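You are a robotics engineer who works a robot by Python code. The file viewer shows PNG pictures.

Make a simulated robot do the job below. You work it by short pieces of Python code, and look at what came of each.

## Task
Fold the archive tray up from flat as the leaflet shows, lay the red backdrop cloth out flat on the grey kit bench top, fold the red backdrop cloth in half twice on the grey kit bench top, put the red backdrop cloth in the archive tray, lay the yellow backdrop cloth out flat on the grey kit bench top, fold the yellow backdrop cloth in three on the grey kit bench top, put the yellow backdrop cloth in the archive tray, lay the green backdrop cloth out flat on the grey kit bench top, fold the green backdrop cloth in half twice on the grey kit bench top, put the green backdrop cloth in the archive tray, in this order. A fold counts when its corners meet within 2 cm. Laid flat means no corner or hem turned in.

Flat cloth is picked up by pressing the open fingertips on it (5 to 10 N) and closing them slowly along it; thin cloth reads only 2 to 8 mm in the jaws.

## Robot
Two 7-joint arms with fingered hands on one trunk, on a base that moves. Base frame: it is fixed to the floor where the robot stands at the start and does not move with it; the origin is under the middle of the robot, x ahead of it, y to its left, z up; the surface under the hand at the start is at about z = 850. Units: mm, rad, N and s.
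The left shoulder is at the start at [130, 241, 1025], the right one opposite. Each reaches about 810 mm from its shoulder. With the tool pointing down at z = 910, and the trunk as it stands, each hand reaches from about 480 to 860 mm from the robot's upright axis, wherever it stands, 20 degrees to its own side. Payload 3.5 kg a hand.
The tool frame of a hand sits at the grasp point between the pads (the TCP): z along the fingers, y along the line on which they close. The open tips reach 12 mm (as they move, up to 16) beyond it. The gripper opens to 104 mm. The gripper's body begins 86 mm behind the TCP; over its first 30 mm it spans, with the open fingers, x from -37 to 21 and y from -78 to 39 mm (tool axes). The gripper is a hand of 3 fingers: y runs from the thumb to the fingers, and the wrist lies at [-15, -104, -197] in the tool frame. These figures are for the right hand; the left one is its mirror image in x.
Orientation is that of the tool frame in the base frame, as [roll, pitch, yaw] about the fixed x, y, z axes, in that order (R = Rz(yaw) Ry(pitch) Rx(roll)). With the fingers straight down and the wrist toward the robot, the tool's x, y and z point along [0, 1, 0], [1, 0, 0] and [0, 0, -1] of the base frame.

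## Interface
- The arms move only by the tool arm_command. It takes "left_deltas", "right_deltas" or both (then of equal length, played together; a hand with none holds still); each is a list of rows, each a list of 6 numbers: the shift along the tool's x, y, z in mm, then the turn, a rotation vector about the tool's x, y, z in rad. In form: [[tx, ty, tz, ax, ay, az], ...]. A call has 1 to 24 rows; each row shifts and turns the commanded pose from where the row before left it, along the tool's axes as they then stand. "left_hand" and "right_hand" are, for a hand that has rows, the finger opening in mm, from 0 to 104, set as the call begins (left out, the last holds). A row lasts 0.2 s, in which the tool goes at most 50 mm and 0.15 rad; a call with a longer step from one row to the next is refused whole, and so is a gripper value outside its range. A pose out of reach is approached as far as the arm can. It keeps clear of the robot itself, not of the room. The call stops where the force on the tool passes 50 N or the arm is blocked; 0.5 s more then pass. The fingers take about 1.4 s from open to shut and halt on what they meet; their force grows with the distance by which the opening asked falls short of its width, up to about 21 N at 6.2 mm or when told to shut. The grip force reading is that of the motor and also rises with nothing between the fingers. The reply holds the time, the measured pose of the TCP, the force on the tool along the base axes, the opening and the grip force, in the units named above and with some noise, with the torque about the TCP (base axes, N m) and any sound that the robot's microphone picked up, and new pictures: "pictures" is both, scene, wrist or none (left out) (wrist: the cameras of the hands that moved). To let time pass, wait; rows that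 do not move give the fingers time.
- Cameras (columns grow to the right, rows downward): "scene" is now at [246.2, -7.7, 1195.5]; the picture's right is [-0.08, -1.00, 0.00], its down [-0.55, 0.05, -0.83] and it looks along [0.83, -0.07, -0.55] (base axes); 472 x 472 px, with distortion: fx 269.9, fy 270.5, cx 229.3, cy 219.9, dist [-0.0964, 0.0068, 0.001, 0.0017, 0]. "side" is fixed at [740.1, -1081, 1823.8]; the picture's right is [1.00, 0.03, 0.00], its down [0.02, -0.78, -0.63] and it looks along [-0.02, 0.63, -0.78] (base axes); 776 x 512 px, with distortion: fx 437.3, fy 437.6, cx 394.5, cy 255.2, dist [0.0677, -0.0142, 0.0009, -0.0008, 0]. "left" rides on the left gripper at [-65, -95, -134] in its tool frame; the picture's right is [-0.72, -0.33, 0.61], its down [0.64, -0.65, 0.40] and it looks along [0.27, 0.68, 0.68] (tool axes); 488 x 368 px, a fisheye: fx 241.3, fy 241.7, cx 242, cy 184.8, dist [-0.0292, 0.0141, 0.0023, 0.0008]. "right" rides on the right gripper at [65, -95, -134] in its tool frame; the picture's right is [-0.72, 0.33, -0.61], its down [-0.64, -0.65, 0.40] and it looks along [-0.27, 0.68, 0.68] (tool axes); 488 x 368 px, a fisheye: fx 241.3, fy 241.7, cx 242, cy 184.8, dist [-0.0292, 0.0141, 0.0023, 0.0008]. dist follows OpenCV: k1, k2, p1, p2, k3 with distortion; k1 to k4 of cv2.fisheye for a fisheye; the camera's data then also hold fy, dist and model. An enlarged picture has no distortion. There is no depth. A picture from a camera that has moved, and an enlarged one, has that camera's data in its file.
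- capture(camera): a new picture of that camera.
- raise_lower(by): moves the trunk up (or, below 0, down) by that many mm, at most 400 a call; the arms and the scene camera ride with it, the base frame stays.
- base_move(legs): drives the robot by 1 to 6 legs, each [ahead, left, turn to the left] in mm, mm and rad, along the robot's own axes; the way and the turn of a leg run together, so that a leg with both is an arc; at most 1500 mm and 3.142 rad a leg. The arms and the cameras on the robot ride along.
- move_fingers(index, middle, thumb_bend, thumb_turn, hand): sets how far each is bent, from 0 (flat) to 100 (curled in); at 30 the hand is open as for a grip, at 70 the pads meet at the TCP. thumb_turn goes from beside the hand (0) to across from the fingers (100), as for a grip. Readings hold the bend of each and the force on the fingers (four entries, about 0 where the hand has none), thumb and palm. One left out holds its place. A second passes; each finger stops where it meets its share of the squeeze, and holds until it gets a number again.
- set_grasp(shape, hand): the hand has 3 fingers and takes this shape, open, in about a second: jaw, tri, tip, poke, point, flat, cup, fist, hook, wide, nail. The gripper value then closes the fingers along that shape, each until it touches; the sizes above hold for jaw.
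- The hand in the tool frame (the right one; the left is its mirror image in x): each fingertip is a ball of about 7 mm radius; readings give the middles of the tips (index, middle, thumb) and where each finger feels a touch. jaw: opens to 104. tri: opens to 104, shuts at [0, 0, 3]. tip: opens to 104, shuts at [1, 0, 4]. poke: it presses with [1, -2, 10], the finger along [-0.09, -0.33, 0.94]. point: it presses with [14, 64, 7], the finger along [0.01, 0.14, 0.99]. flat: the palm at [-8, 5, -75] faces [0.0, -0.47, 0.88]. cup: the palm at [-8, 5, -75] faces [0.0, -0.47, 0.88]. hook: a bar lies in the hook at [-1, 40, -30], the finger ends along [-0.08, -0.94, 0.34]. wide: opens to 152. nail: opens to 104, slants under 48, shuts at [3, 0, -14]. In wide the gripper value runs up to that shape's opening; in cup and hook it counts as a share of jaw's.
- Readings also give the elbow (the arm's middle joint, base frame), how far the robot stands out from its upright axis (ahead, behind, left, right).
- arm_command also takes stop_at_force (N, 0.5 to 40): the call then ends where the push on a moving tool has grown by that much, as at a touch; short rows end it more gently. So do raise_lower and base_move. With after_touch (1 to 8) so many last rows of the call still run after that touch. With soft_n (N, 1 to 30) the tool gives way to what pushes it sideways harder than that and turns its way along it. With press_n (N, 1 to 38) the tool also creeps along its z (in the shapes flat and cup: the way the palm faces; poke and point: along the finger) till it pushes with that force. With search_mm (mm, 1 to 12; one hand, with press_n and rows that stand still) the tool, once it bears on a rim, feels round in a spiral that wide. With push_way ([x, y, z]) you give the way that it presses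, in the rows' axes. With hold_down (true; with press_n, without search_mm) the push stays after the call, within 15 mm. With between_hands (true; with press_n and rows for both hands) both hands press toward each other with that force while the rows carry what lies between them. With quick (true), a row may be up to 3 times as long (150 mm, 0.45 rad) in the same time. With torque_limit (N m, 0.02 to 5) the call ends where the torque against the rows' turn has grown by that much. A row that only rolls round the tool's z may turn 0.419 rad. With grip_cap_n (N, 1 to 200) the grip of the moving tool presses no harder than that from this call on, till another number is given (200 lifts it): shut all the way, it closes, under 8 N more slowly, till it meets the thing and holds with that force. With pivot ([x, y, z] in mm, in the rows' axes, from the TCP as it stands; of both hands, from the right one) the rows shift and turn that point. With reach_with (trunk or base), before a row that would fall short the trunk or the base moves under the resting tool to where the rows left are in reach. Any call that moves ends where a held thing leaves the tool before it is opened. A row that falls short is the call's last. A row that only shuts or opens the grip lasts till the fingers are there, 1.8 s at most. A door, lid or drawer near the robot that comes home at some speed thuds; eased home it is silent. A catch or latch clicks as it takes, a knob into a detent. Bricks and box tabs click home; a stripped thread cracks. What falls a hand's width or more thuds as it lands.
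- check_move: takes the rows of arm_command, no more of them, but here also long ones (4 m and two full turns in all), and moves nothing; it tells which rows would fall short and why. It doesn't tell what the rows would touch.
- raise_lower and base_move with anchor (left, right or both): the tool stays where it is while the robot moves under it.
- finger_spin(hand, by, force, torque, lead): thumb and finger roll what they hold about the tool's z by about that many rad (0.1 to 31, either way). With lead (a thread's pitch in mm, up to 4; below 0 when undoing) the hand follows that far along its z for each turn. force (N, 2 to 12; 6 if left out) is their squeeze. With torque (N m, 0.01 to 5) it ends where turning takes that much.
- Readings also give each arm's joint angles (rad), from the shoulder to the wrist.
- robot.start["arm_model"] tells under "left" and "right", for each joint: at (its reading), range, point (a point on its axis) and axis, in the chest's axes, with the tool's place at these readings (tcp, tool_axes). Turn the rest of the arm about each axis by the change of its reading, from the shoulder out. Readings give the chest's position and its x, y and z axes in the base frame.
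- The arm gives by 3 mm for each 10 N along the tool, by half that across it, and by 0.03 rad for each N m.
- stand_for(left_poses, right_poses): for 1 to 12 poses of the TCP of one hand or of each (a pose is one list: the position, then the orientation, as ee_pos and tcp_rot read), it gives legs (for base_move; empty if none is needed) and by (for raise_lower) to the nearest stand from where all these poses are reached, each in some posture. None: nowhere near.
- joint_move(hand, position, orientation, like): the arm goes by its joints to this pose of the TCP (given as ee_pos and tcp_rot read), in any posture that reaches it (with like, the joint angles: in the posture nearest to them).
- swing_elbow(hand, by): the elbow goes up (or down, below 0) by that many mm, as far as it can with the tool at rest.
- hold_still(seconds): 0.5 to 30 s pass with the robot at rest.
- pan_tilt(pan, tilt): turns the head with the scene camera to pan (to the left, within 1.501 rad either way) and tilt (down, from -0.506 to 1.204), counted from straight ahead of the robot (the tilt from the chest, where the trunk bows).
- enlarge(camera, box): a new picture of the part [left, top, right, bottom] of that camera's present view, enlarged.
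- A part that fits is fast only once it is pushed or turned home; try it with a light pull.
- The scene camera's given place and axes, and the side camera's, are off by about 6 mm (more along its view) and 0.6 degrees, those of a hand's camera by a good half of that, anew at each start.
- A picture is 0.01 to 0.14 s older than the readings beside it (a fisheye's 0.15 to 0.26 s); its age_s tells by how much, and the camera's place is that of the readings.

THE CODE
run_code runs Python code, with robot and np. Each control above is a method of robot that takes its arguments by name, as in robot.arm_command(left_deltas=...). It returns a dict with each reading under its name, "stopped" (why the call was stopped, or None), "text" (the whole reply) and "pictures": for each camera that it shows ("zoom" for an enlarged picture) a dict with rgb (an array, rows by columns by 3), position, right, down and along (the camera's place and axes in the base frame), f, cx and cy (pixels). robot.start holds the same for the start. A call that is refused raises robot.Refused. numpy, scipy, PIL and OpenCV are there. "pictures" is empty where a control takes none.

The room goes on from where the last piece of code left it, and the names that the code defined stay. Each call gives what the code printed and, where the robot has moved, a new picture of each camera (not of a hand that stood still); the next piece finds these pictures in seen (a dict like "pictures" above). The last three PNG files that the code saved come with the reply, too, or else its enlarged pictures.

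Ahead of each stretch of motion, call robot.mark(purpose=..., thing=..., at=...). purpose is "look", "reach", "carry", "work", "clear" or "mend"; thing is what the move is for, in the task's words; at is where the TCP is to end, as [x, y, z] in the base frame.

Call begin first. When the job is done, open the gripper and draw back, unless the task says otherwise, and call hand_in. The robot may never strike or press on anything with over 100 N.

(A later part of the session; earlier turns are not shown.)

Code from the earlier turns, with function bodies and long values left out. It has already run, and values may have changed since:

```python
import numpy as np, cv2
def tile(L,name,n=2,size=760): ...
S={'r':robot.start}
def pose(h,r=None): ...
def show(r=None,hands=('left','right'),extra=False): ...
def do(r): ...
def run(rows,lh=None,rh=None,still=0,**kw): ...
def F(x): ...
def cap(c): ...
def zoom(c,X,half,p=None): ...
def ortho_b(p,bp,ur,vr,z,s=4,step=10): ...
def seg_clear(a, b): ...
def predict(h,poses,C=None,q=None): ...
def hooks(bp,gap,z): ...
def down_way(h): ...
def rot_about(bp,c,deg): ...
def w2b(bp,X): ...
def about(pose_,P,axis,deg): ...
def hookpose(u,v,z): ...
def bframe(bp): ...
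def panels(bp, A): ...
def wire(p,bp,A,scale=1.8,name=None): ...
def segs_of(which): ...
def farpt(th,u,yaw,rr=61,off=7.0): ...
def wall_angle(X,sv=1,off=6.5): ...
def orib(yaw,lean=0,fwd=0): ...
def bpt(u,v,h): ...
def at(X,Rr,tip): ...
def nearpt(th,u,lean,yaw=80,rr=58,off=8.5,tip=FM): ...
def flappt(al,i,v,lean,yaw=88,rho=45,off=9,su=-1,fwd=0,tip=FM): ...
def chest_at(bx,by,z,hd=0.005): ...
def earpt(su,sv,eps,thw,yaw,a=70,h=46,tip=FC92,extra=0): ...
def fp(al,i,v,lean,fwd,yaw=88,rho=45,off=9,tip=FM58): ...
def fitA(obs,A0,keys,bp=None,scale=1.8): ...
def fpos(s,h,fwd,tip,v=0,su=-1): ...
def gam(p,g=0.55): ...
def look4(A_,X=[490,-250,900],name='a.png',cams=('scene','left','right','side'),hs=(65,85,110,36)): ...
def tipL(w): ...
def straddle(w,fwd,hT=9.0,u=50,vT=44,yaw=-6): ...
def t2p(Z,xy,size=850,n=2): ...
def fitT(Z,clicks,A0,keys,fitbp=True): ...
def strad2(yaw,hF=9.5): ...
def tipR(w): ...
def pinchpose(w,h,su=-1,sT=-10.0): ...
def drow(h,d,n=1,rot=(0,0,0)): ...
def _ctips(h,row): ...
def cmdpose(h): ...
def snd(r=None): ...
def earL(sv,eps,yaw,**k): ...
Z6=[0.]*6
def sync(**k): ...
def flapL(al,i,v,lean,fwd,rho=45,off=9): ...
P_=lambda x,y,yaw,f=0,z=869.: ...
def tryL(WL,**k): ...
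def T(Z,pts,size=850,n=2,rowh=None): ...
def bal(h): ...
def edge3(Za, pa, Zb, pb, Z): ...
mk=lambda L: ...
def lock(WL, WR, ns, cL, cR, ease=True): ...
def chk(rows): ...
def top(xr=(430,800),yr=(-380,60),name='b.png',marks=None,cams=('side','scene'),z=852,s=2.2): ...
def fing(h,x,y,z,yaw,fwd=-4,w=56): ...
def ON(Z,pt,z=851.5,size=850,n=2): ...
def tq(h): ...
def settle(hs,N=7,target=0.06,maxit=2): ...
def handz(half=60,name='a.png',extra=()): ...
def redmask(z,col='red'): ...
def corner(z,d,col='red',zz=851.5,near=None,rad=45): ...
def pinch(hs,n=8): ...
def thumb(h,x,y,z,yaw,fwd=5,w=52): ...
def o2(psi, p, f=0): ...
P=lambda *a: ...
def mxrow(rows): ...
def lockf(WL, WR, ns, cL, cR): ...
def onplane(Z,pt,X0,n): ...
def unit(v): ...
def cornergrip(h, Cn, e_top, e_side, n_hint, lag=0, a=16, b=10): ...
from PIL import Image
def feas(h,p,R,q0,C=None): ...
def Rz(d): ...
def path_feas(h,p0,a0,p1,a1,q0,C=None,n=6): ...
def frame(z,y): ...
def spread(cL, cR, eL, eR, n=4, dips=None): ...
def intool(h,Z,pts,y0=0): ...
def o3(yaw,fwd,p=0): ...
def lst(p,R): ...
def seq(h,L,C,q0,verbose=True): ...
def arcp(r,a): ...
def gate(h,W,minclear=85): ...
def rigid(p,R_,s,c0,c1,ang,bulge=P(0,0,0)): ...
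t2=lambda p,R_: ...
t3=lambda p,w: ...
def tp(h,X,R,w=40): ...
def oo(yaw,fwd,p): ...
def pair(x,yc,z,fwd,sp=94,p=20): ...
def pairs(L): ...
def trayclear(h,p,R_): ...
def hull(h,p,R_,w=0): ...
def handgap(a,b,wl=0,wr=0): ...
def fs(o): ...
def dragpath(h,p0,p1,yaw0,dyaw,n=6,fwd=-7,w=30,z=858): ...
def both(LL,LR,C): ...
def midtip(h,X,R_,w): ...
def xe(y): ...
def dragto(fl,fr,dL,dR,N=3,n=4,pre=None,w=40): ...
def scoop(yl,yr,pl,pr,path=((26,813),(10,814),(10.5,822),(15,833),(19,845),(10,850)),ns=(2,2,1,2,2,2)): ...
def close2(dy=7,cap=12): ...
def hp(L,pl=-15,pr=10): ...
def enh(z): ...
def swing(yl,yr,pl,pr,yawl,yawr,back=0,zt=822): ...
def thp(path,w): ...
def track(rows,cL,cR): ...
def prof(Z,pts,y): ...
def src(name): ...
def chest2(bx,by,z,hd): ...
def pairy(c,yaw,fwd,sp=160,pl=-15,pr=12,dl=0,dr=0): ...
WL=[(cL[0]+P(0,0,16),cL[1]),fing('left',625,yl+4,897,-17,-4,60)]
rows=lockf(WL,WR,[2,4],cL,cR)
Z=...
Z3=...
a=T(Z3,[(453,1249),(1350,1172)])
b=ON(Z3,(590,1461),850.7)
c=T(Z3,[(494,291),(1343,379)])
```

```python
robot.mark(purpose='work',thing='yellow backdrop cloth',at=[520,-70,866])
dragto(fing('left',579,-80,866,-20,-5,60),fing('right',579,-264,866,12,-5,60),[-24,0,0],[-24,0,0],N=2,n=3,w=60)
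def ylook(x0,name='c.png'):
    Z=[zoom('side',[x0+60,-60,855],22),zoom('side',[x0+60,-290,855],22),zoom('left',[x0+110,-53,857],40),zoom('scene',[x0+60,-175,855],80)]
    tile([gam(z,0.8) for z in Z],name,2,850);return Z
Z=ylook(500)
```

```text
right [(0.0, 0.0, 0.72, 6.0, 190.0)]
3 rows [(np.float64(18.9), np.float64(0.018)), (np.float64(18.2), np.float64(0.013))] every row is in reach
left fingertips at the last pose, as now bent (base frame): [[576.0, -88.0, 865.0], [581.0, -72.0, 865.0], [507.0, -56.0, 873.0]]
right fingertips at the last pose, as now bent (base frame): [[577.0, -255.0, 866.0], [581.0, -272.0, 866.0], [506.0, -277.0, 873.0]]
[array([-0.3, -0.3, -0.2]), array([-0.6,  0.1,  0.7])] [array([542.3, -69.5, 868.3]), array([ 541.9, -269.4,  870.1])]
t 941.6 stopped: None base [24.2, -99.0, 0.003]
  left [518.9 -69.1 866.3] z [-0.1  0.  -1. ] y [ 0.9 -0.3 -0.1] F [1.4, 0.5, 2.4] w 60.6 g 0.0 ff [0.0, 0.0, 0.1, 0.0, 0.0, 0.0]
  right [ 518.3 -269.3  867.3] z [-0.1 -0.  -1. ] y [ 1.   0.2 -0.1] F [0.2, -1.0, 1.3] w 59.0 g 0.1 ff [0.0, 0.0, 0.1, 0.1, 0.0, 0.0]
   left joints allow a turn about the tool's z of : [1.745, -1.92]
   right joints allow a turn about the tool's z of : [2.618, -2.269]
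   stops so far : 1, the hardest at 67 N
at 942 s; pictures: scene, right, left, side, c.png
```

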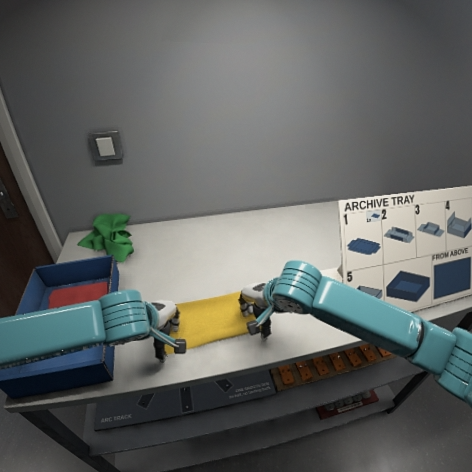

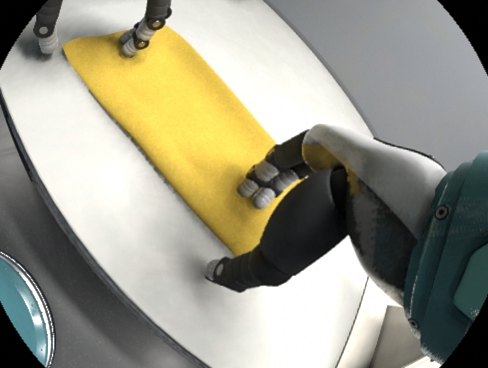

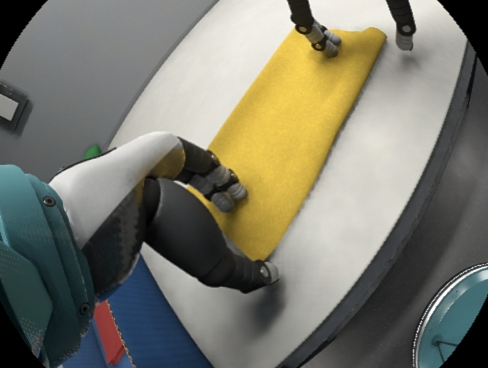

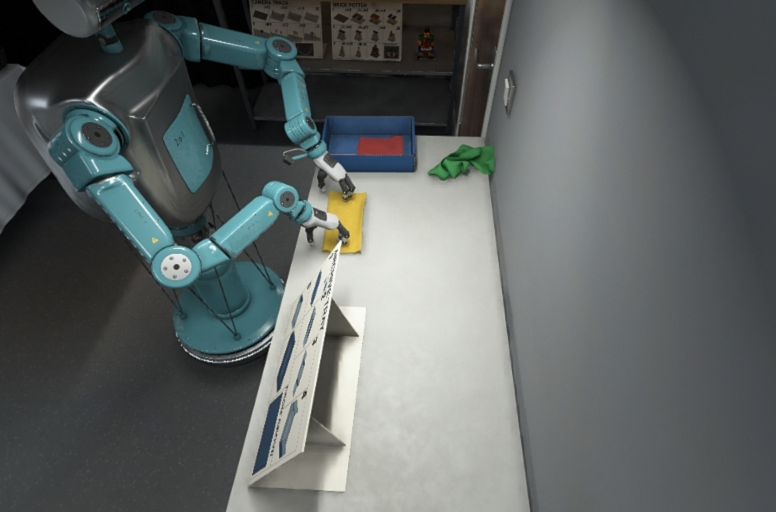

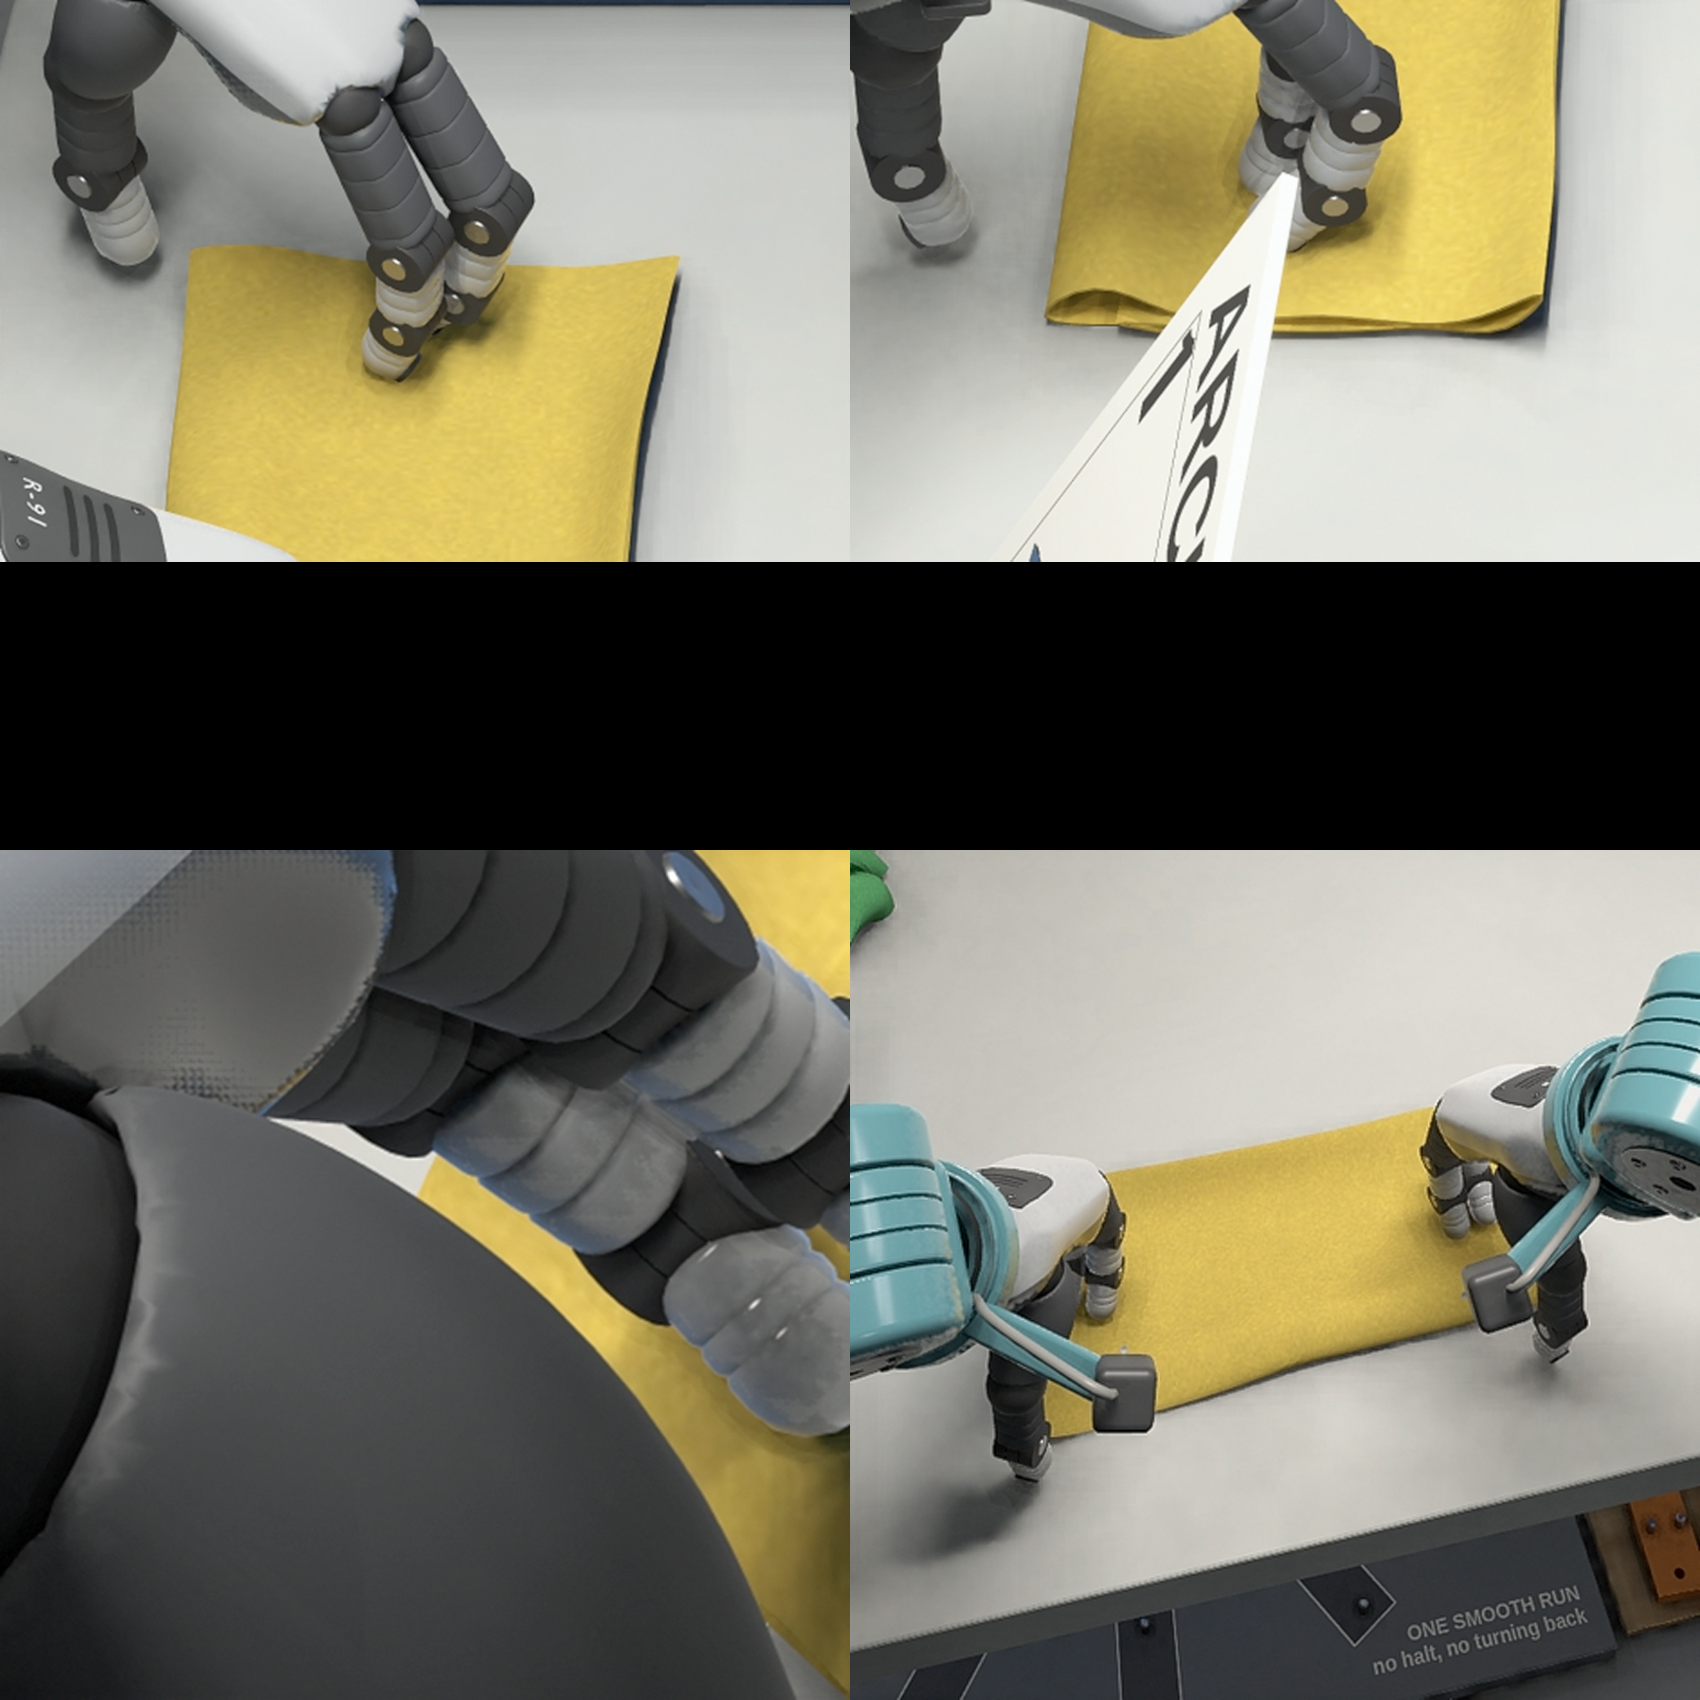

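```python
Z3=[zoom('side',[525,-296,857],8),zoom('side',[605,-296,857],8),zoom('right',[600,-60,857],45),zoom('left',[560,-296,857],50)]
tile([gam(z,0.7) for z in Z3],'a.png',2,850)
for p_ in [(1046,318),(1118,328),(1543,295),(1510,333)]: print(onplane(Z,p_,[0,-297,0],[0,1,0]).round(1))
for p_ in [(190,252),(680,256)]: print(onplane(Z,p_,[0,-53,0],[0,1,0]).round(1))
```

```text
[ 508.5 -297.   853.1]
[ 524.3 -297.   850.1]
[ 621.  -297.   864.9]
[ 612.8 -297.   851.1]
[499.5 -53.  856.9]
[622.4 -53.  858.5]
at 942 s; pictures: a.png
```

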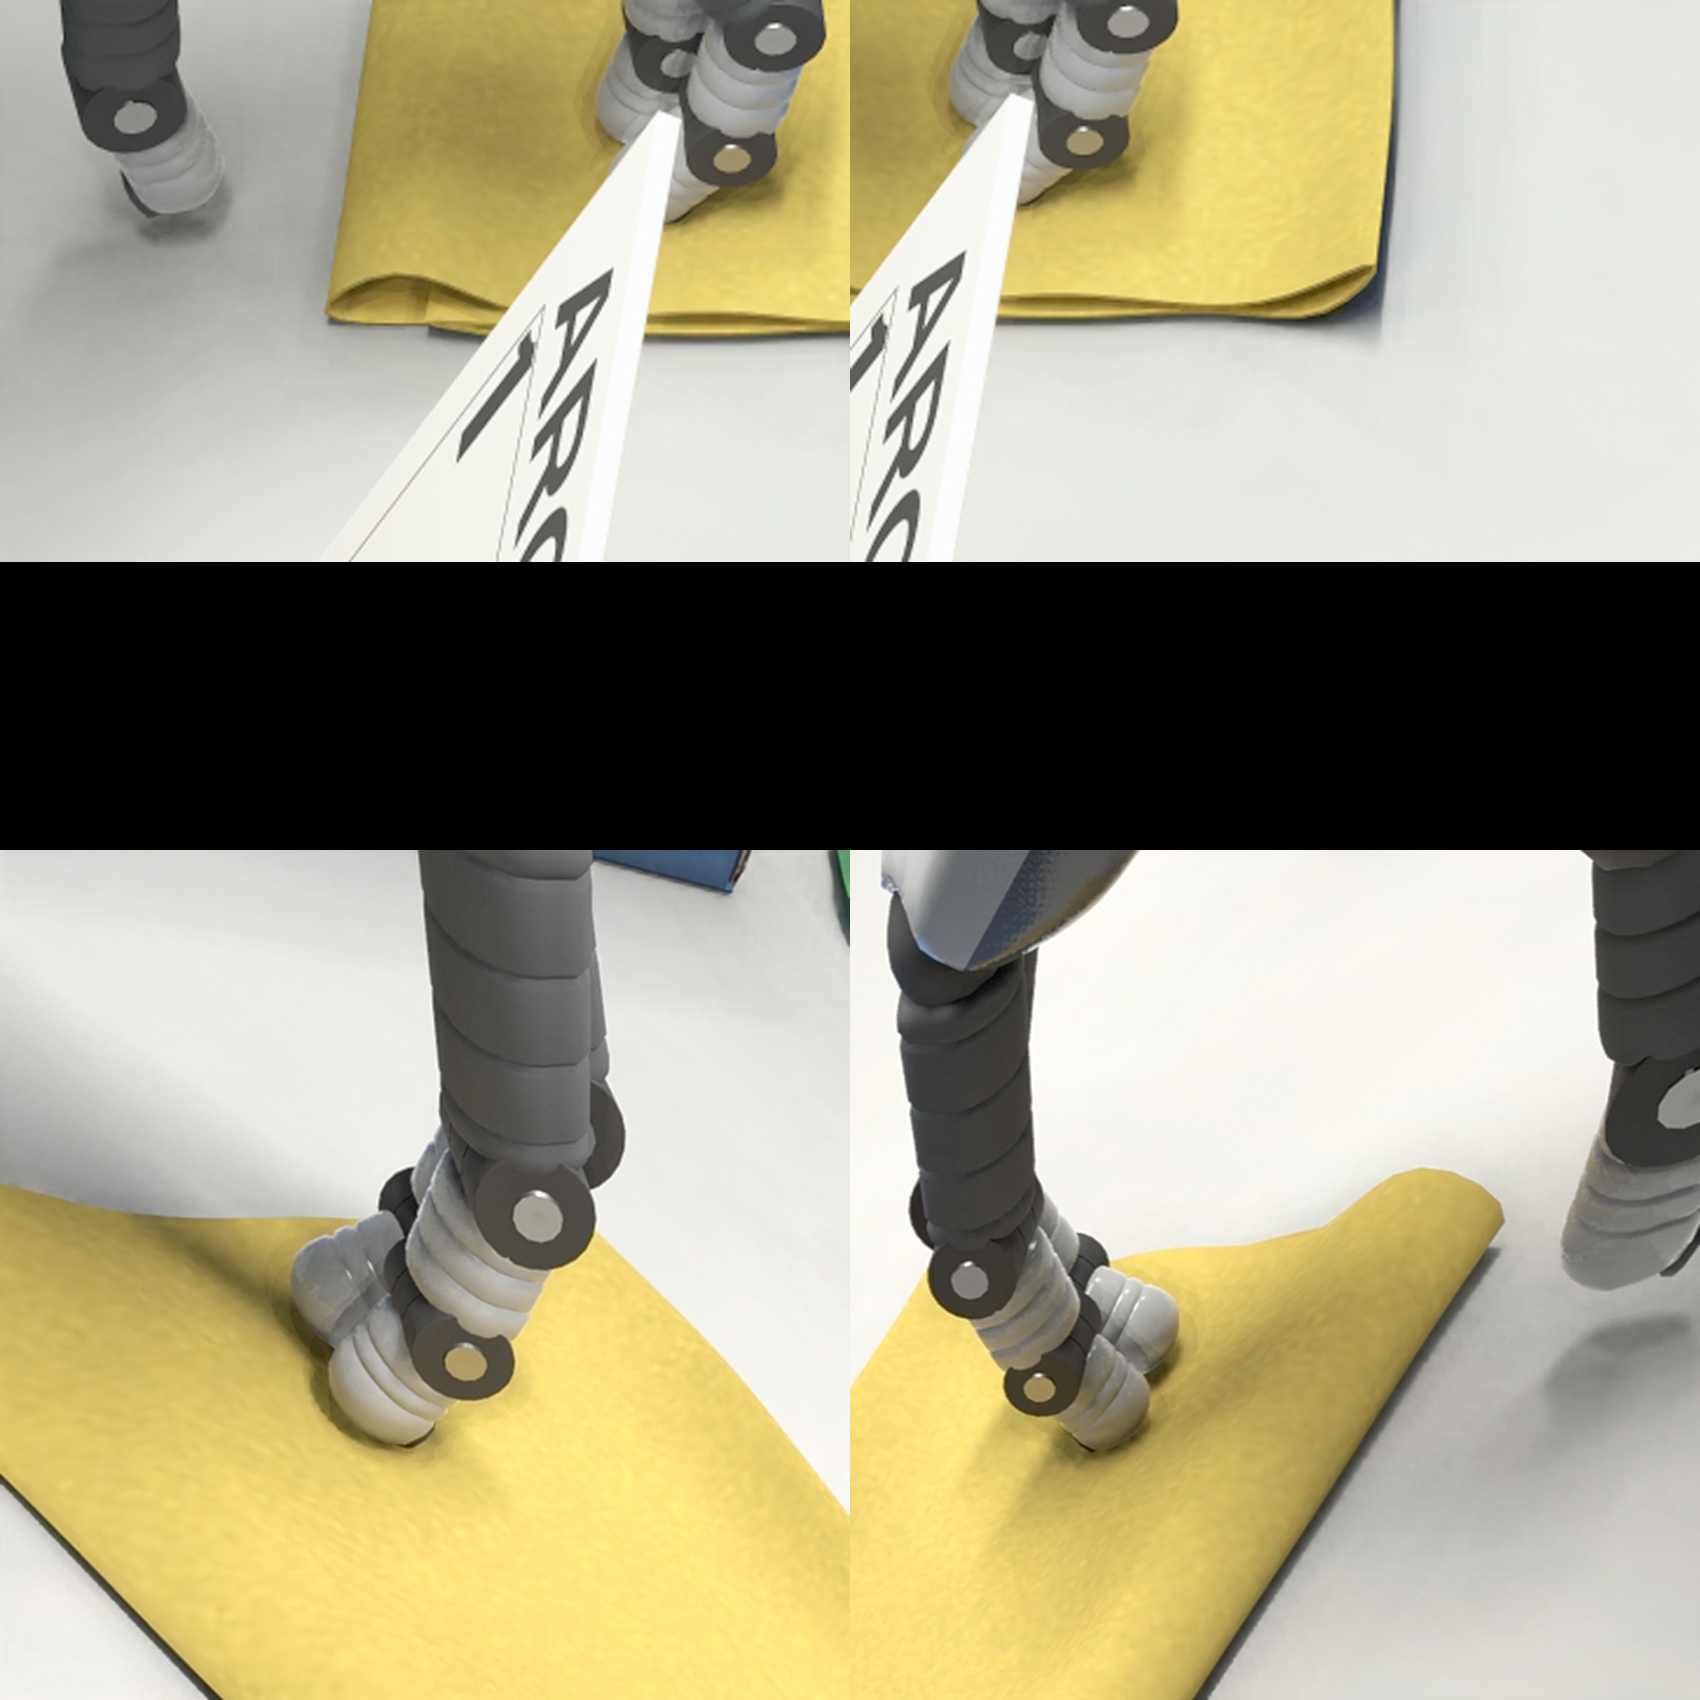

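```python
acc=[]
for i in range(6):
    z=zoom('side',[530,-296,857],8);acc.append(z['rgb'].astype(float))
A=np.mean(acc,0);print(A.shape)
k=A.shape[1]/850
c=A[int(235*k):int(365*k),int(280*k):int(560*k)]
g=c[...,0]*0.6+c[...,1]*0.4;g=np.clip((g-g.min())/(np.percentile(g,90)-g.min()),0,1)*255
im1=cv2.resize(c.astype(np.uint8),None,fx=1600/c.shape[1],fy=1600/c.shape[1],interpolation=cv2.INTER_LANCZOS4)
im2=cv2.resize(np.dstack([g]*3).astype(np.uint8),None,fx=1600/c.shape[1],fy=1600/c.shape[1],interpolation=cv2.INTER_LANCZOS4)
Image.fromarray(np.vstack([im1,im2])).save('d.png')
```

```text
(513, 776, 3)
at 942 s; pictures: d.png
```

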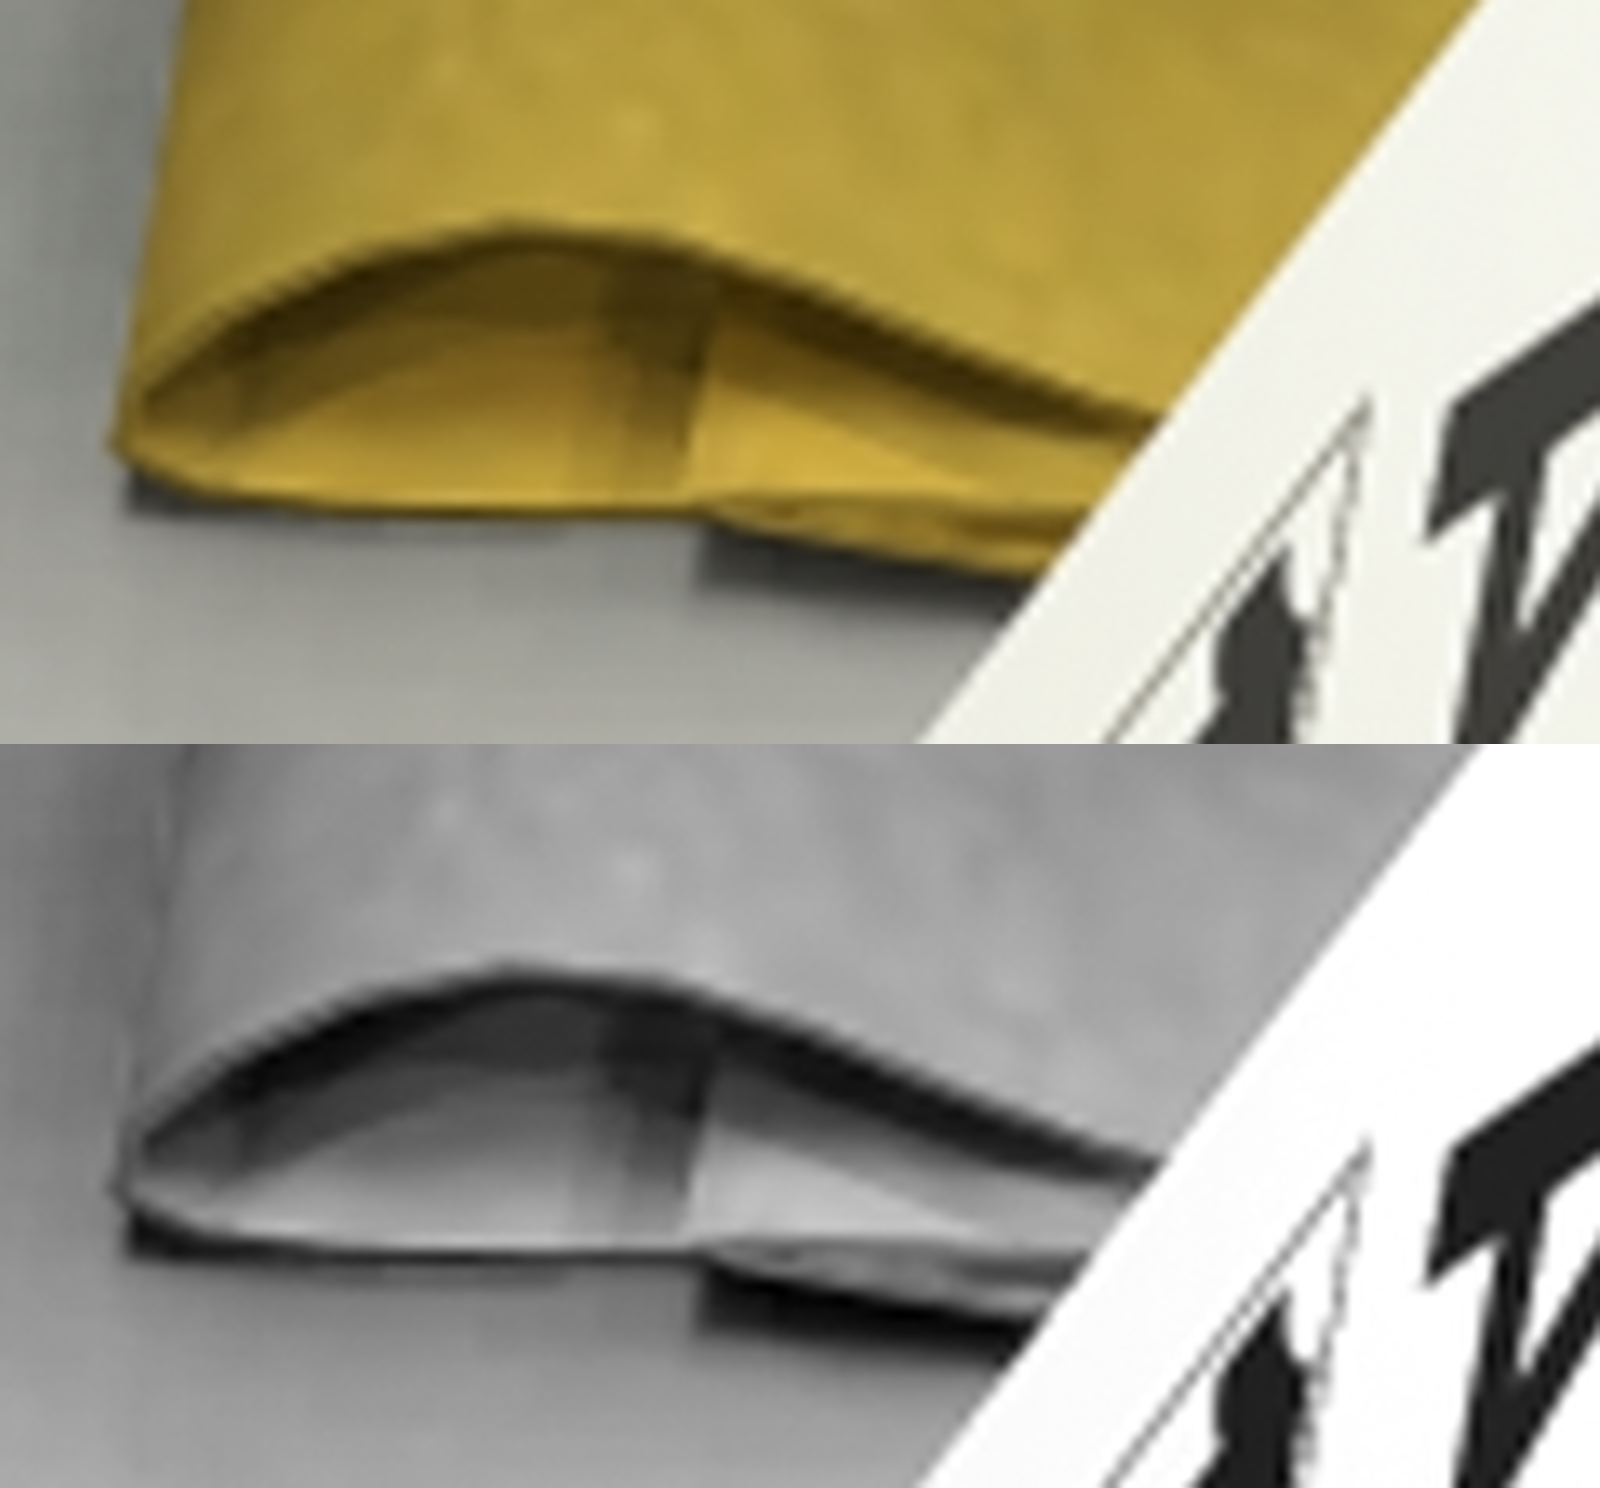

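```python
cL=cmdpose('left');cR=cmdpose('right')
WL=[(cL[0]+P(2,0,20),cL[1]),(P(585,-75,897),o3(-6,-4,-3))];WR=[(cR[0]+P(2,0,20),cR[1]),(P(586,-275,897),o3(4,-4,3))]
rows=lockf(WL,WR,[2,3],cL,cR)
ok=chk(rows) and gate('right',WR);print(ok)
if ok:
    robot.mark(purpose='mend',thing='yellow backdrop cloth',at=[585,-75,897])
    run(rows,48,48)
    Z=[zoom('side',[580,-75,855],22),zoom('side',[570,-275,855],22),zoom('left',[605,-70,857],45),zoom('right',[615,-280,857],45)]
    tile([gam(z,0.8) for z in Z],'c.png',2,850)
    ZZ=top((470,660),(-330,-20),s=3)
```

```text
5 rows [(np.float64(31.5), np.float64(0.126)), (np.float64(32.0), np.float64(0.076))] every row is in reach
left fingertips at the last pose, as now bent (base frame): [[621.0, -85.0, 891.0], [623.0, -68.0, 890.0], [547.0, -71.0, 897.0]]
right fingertips at the last pose, as now bent (base frame): [[622.0, -266.0, 891.0], [624.0, -283.0, 890.0], [548.0, -277.0, 897.0]]
right [(0.0, 0.0, 0.64, 4.0, 194.0), (0.0, 0.0, 0.7, 6.0, 180.0)]
True
at 943 s; pictures: scene, right, left, side, c.png, b.png
```

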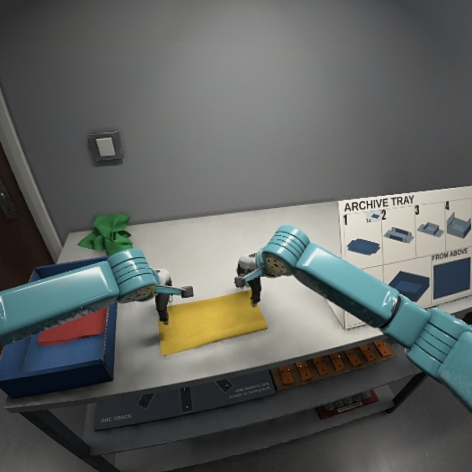

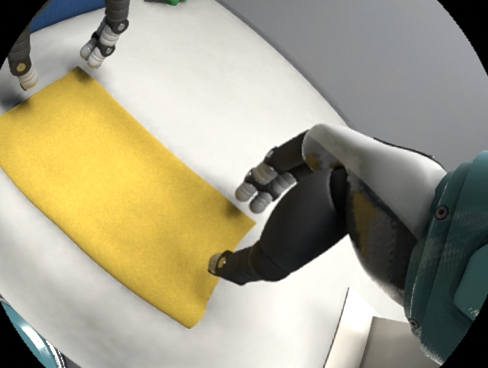

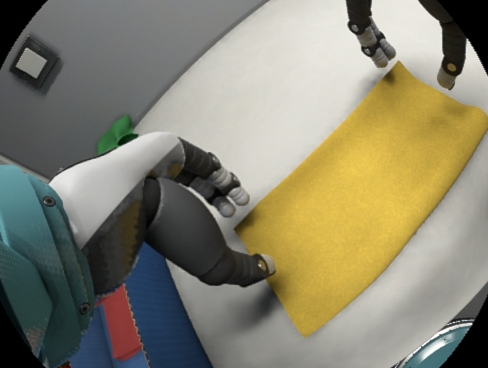

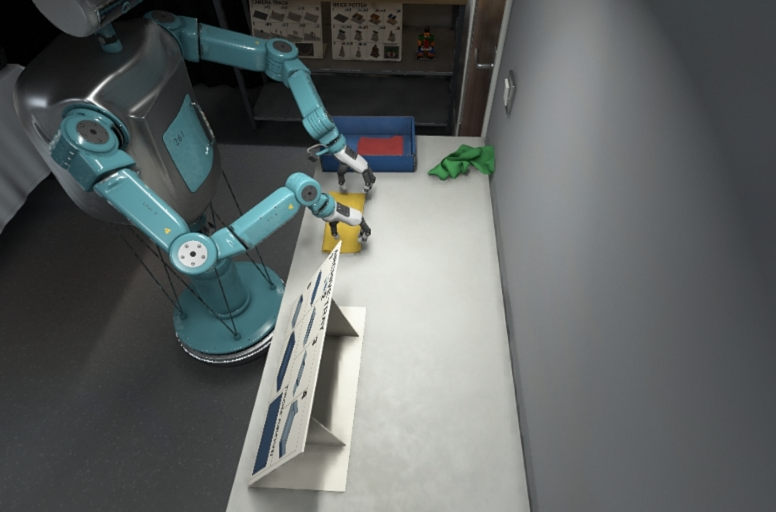

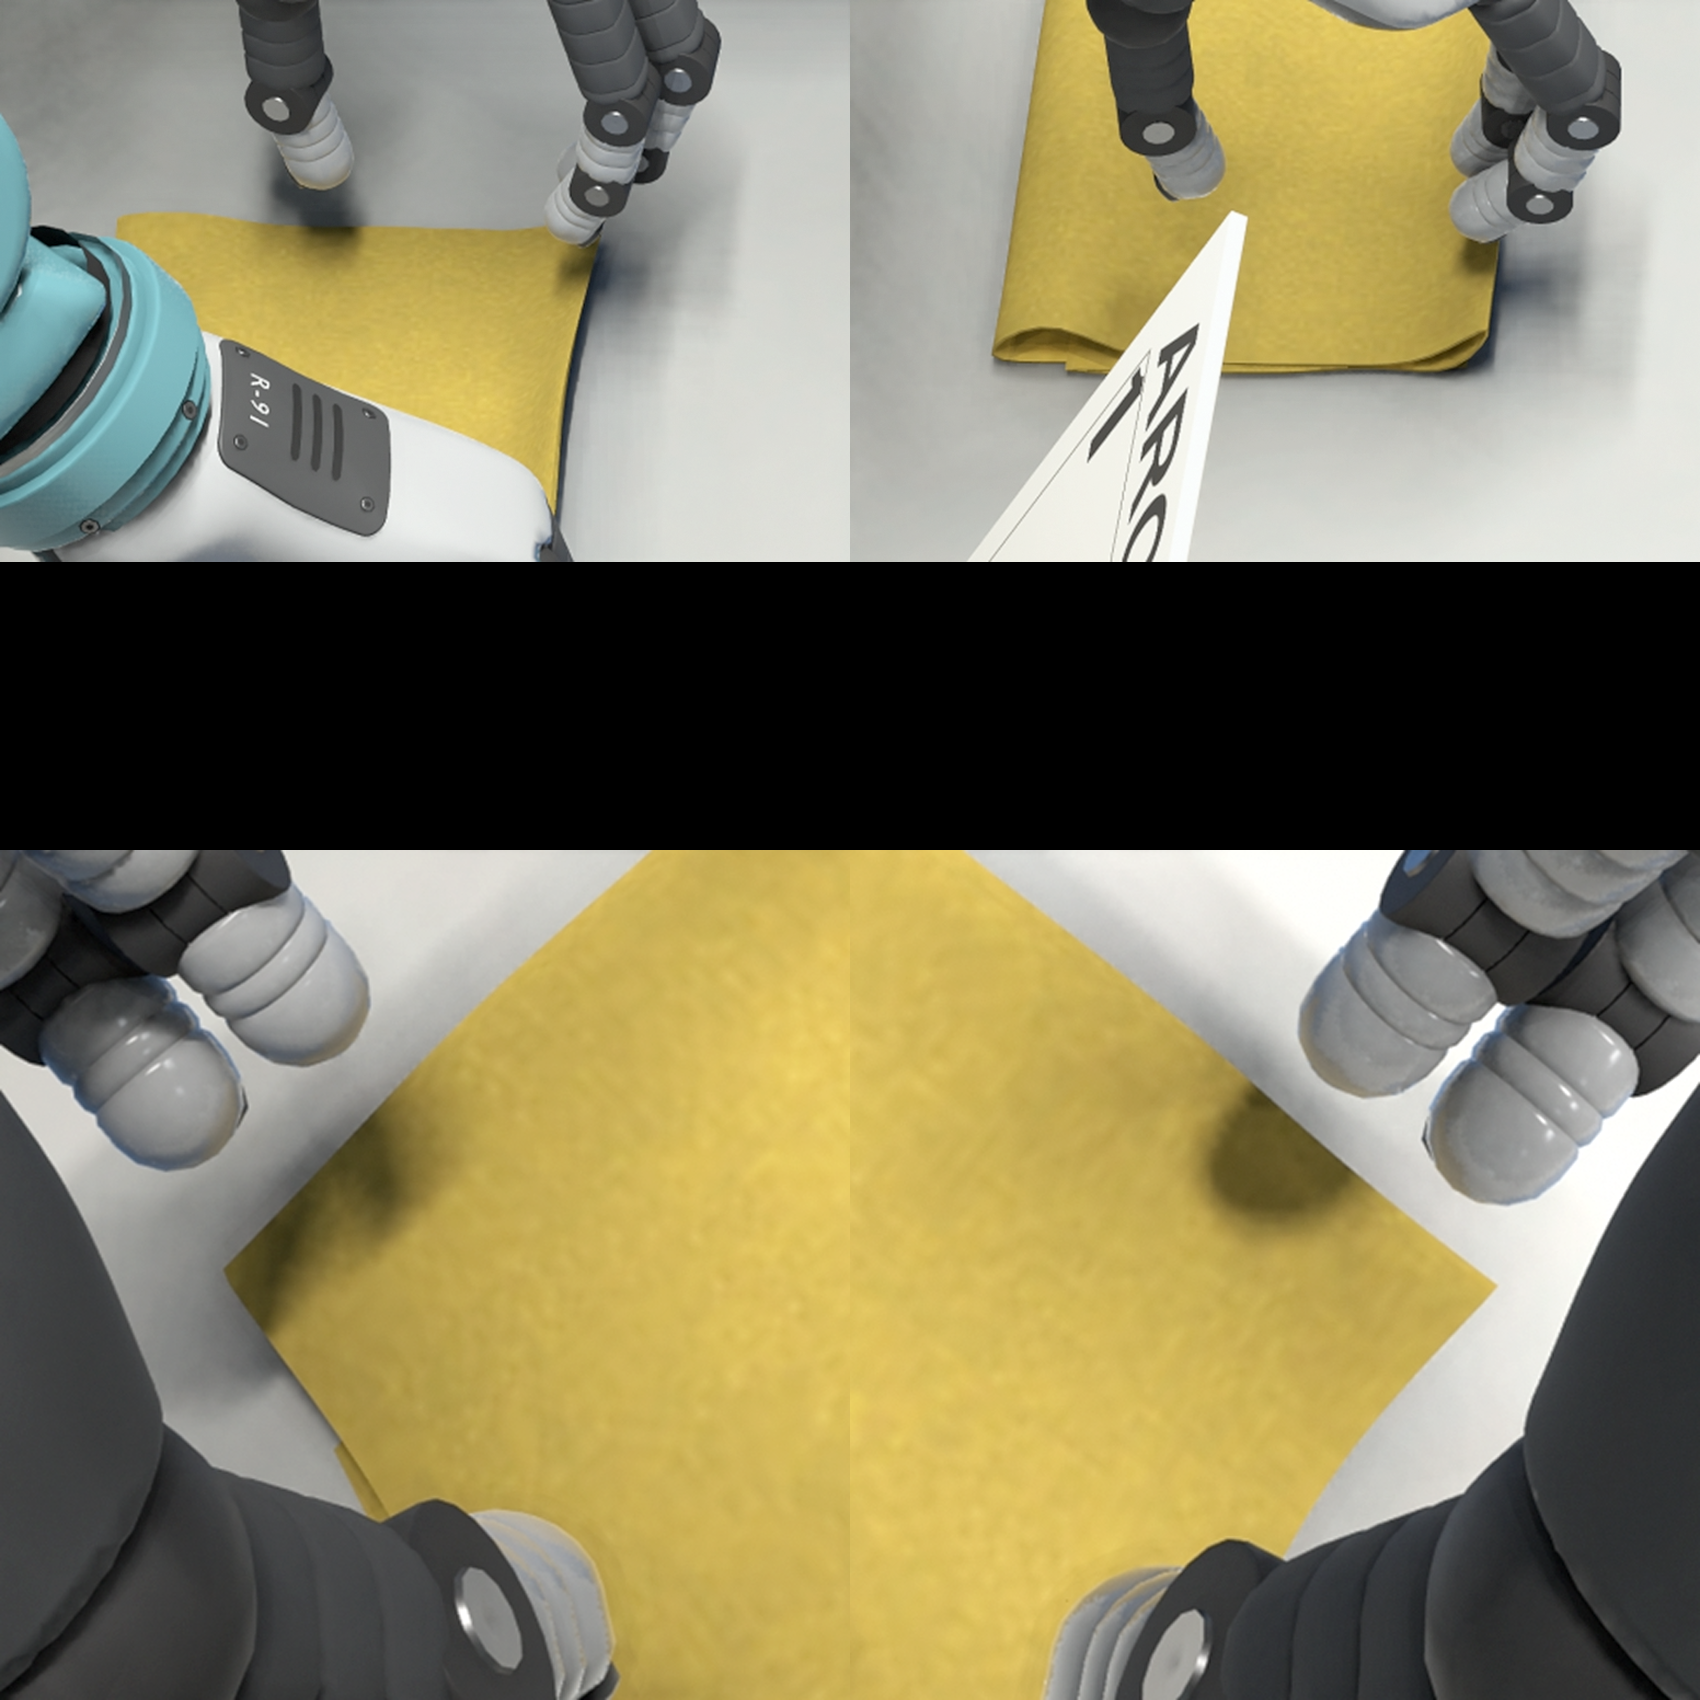

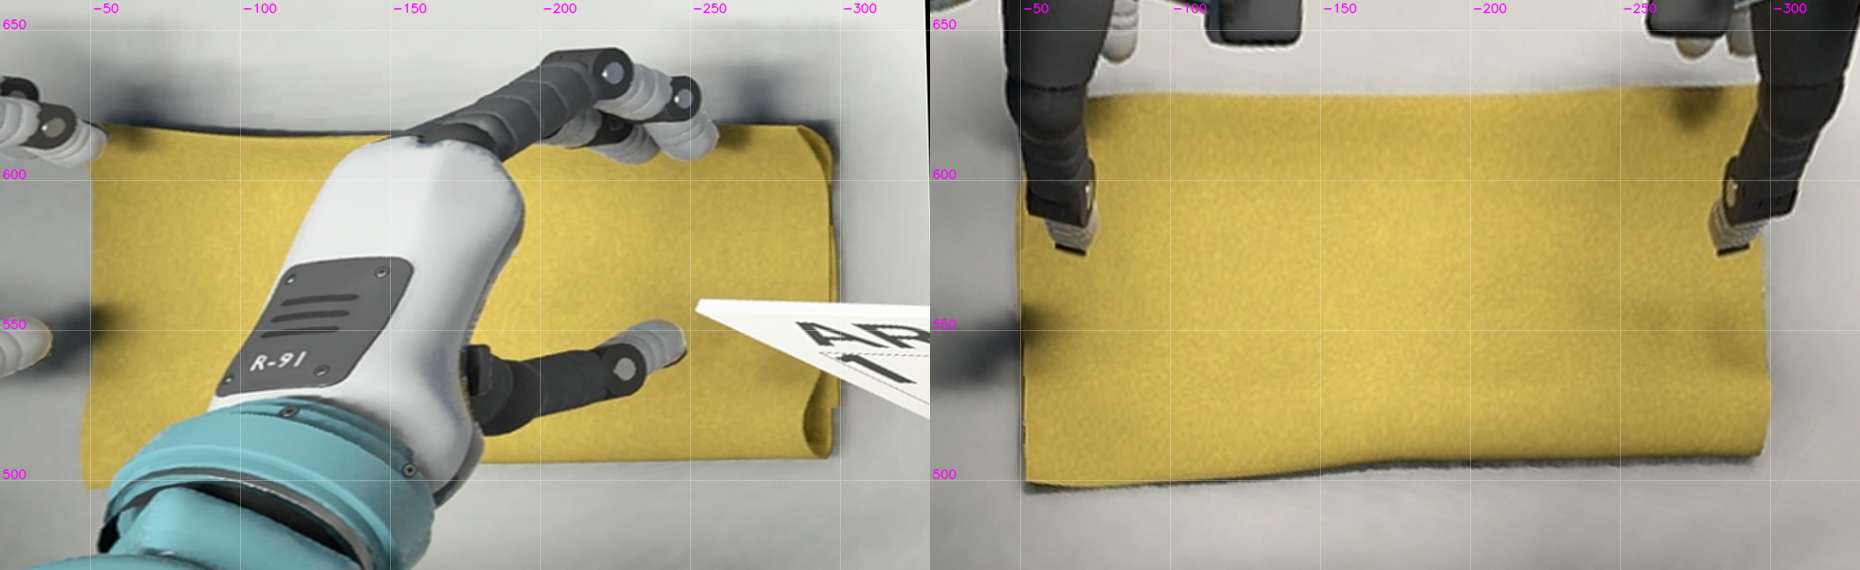

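```python
cL=cmdpose('left');cR=cmdpose('right')
RL_=o3(-3,-3,-2);RR_=o3(1,-3,2)
WL=[(P(604,-75,882),RL_),(P(604.5,-75,863.2),RL_)];WR=[(P(609,-275,882),RR_),(P(609.5,-275,863.2),RR_)]
rows=lockf(WL,WR,[2,3],cL,cR)
ok=chk(rows) and gate('right',WR);print(ok)
if ok:
    robot.mark(purpose='mend',thing='yellow backdrop cloth',at=[604,-75,863])
    run(rows,40,40)
    print([(pose(h)[0].round(1),S['r'][h+'_contact_force']) for h in ('left','right')])
    do(robot.arm_command(left_deltas=[Z6]*6,right_deltas=[Z6]*6,left_hand=0,right_hand=0,grip_cap_n=11));show(S['r'])
    Z=[zoom('side',[595,-75,860],14),zoom('side',[595,-285,860],14),zoom('right',[605,-75,860],25),zoom('left',[610,-280,860],25)]
    tile([gam(z,0.8) for z in Z],'c.png',2,850)
```

```text
5 rows [(np.float64(14.9), np.float64(0.039)), (np.float64(16.8), np.float64(0.039))] every row is in reach
left fingertips at the last pose, as now bent (base frame): [[635.0, -83.0, 858.0], [636.0, -66.0, 857.0], [573.0, -74.0, 862.0]]
right fingertips at the last pose, as now bent (base frame): [[641.0, -268.0, 858.0], [641.0, -285.0, 858.0], [577.0, -275.0, 862.0]]
right [(0.0, 0.0, 0.75, 6.0, 175.0), (0.0, 0.0, 0.8, 6.0, 171.0)]
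True
[(array([604.5, -76. , 863.9]), [0.3, -0.1, 1.9]), (array([ 609.6, -274. ,  863.4]), [-0.9, 0.2, -0.2])]
t 947.1 stopped: None base [24.1, -99.0, 0.003]
  left [604.5 -75.8 864.2] z [-0.1 -0.  -1. ] y [ 1.  -0.1 -0.1] F [0.5, -0.3, 2.8] w 0.0 g 11.1 ff [0.0, 0.0, 0.0, 0.1, 0.1, 0.0]
  right [ 609.4 -273.8  863.9] z [-0.1  0.  -1. ] y [ 1.   0.  -0.1] F [0.3, 0.3, 2.1] w 0.0 g 10.9 ff [0.1, 0.0, 0.1, 0.0, 0.0, 0.0]
   left_mean force : [0.45, -0.36, 1.73]
   right_mean force : [-0.1, 0.05, 0.58]
   left joints allow a turn about the tool's z of : [0.698, -1.047]
   right joints allow a turn about the tool's z of : [1.571, -1.396]
   stops so far : 1, the hardest at 67 N
at 947 s; pictures: scene, right, left, side, c.png
```

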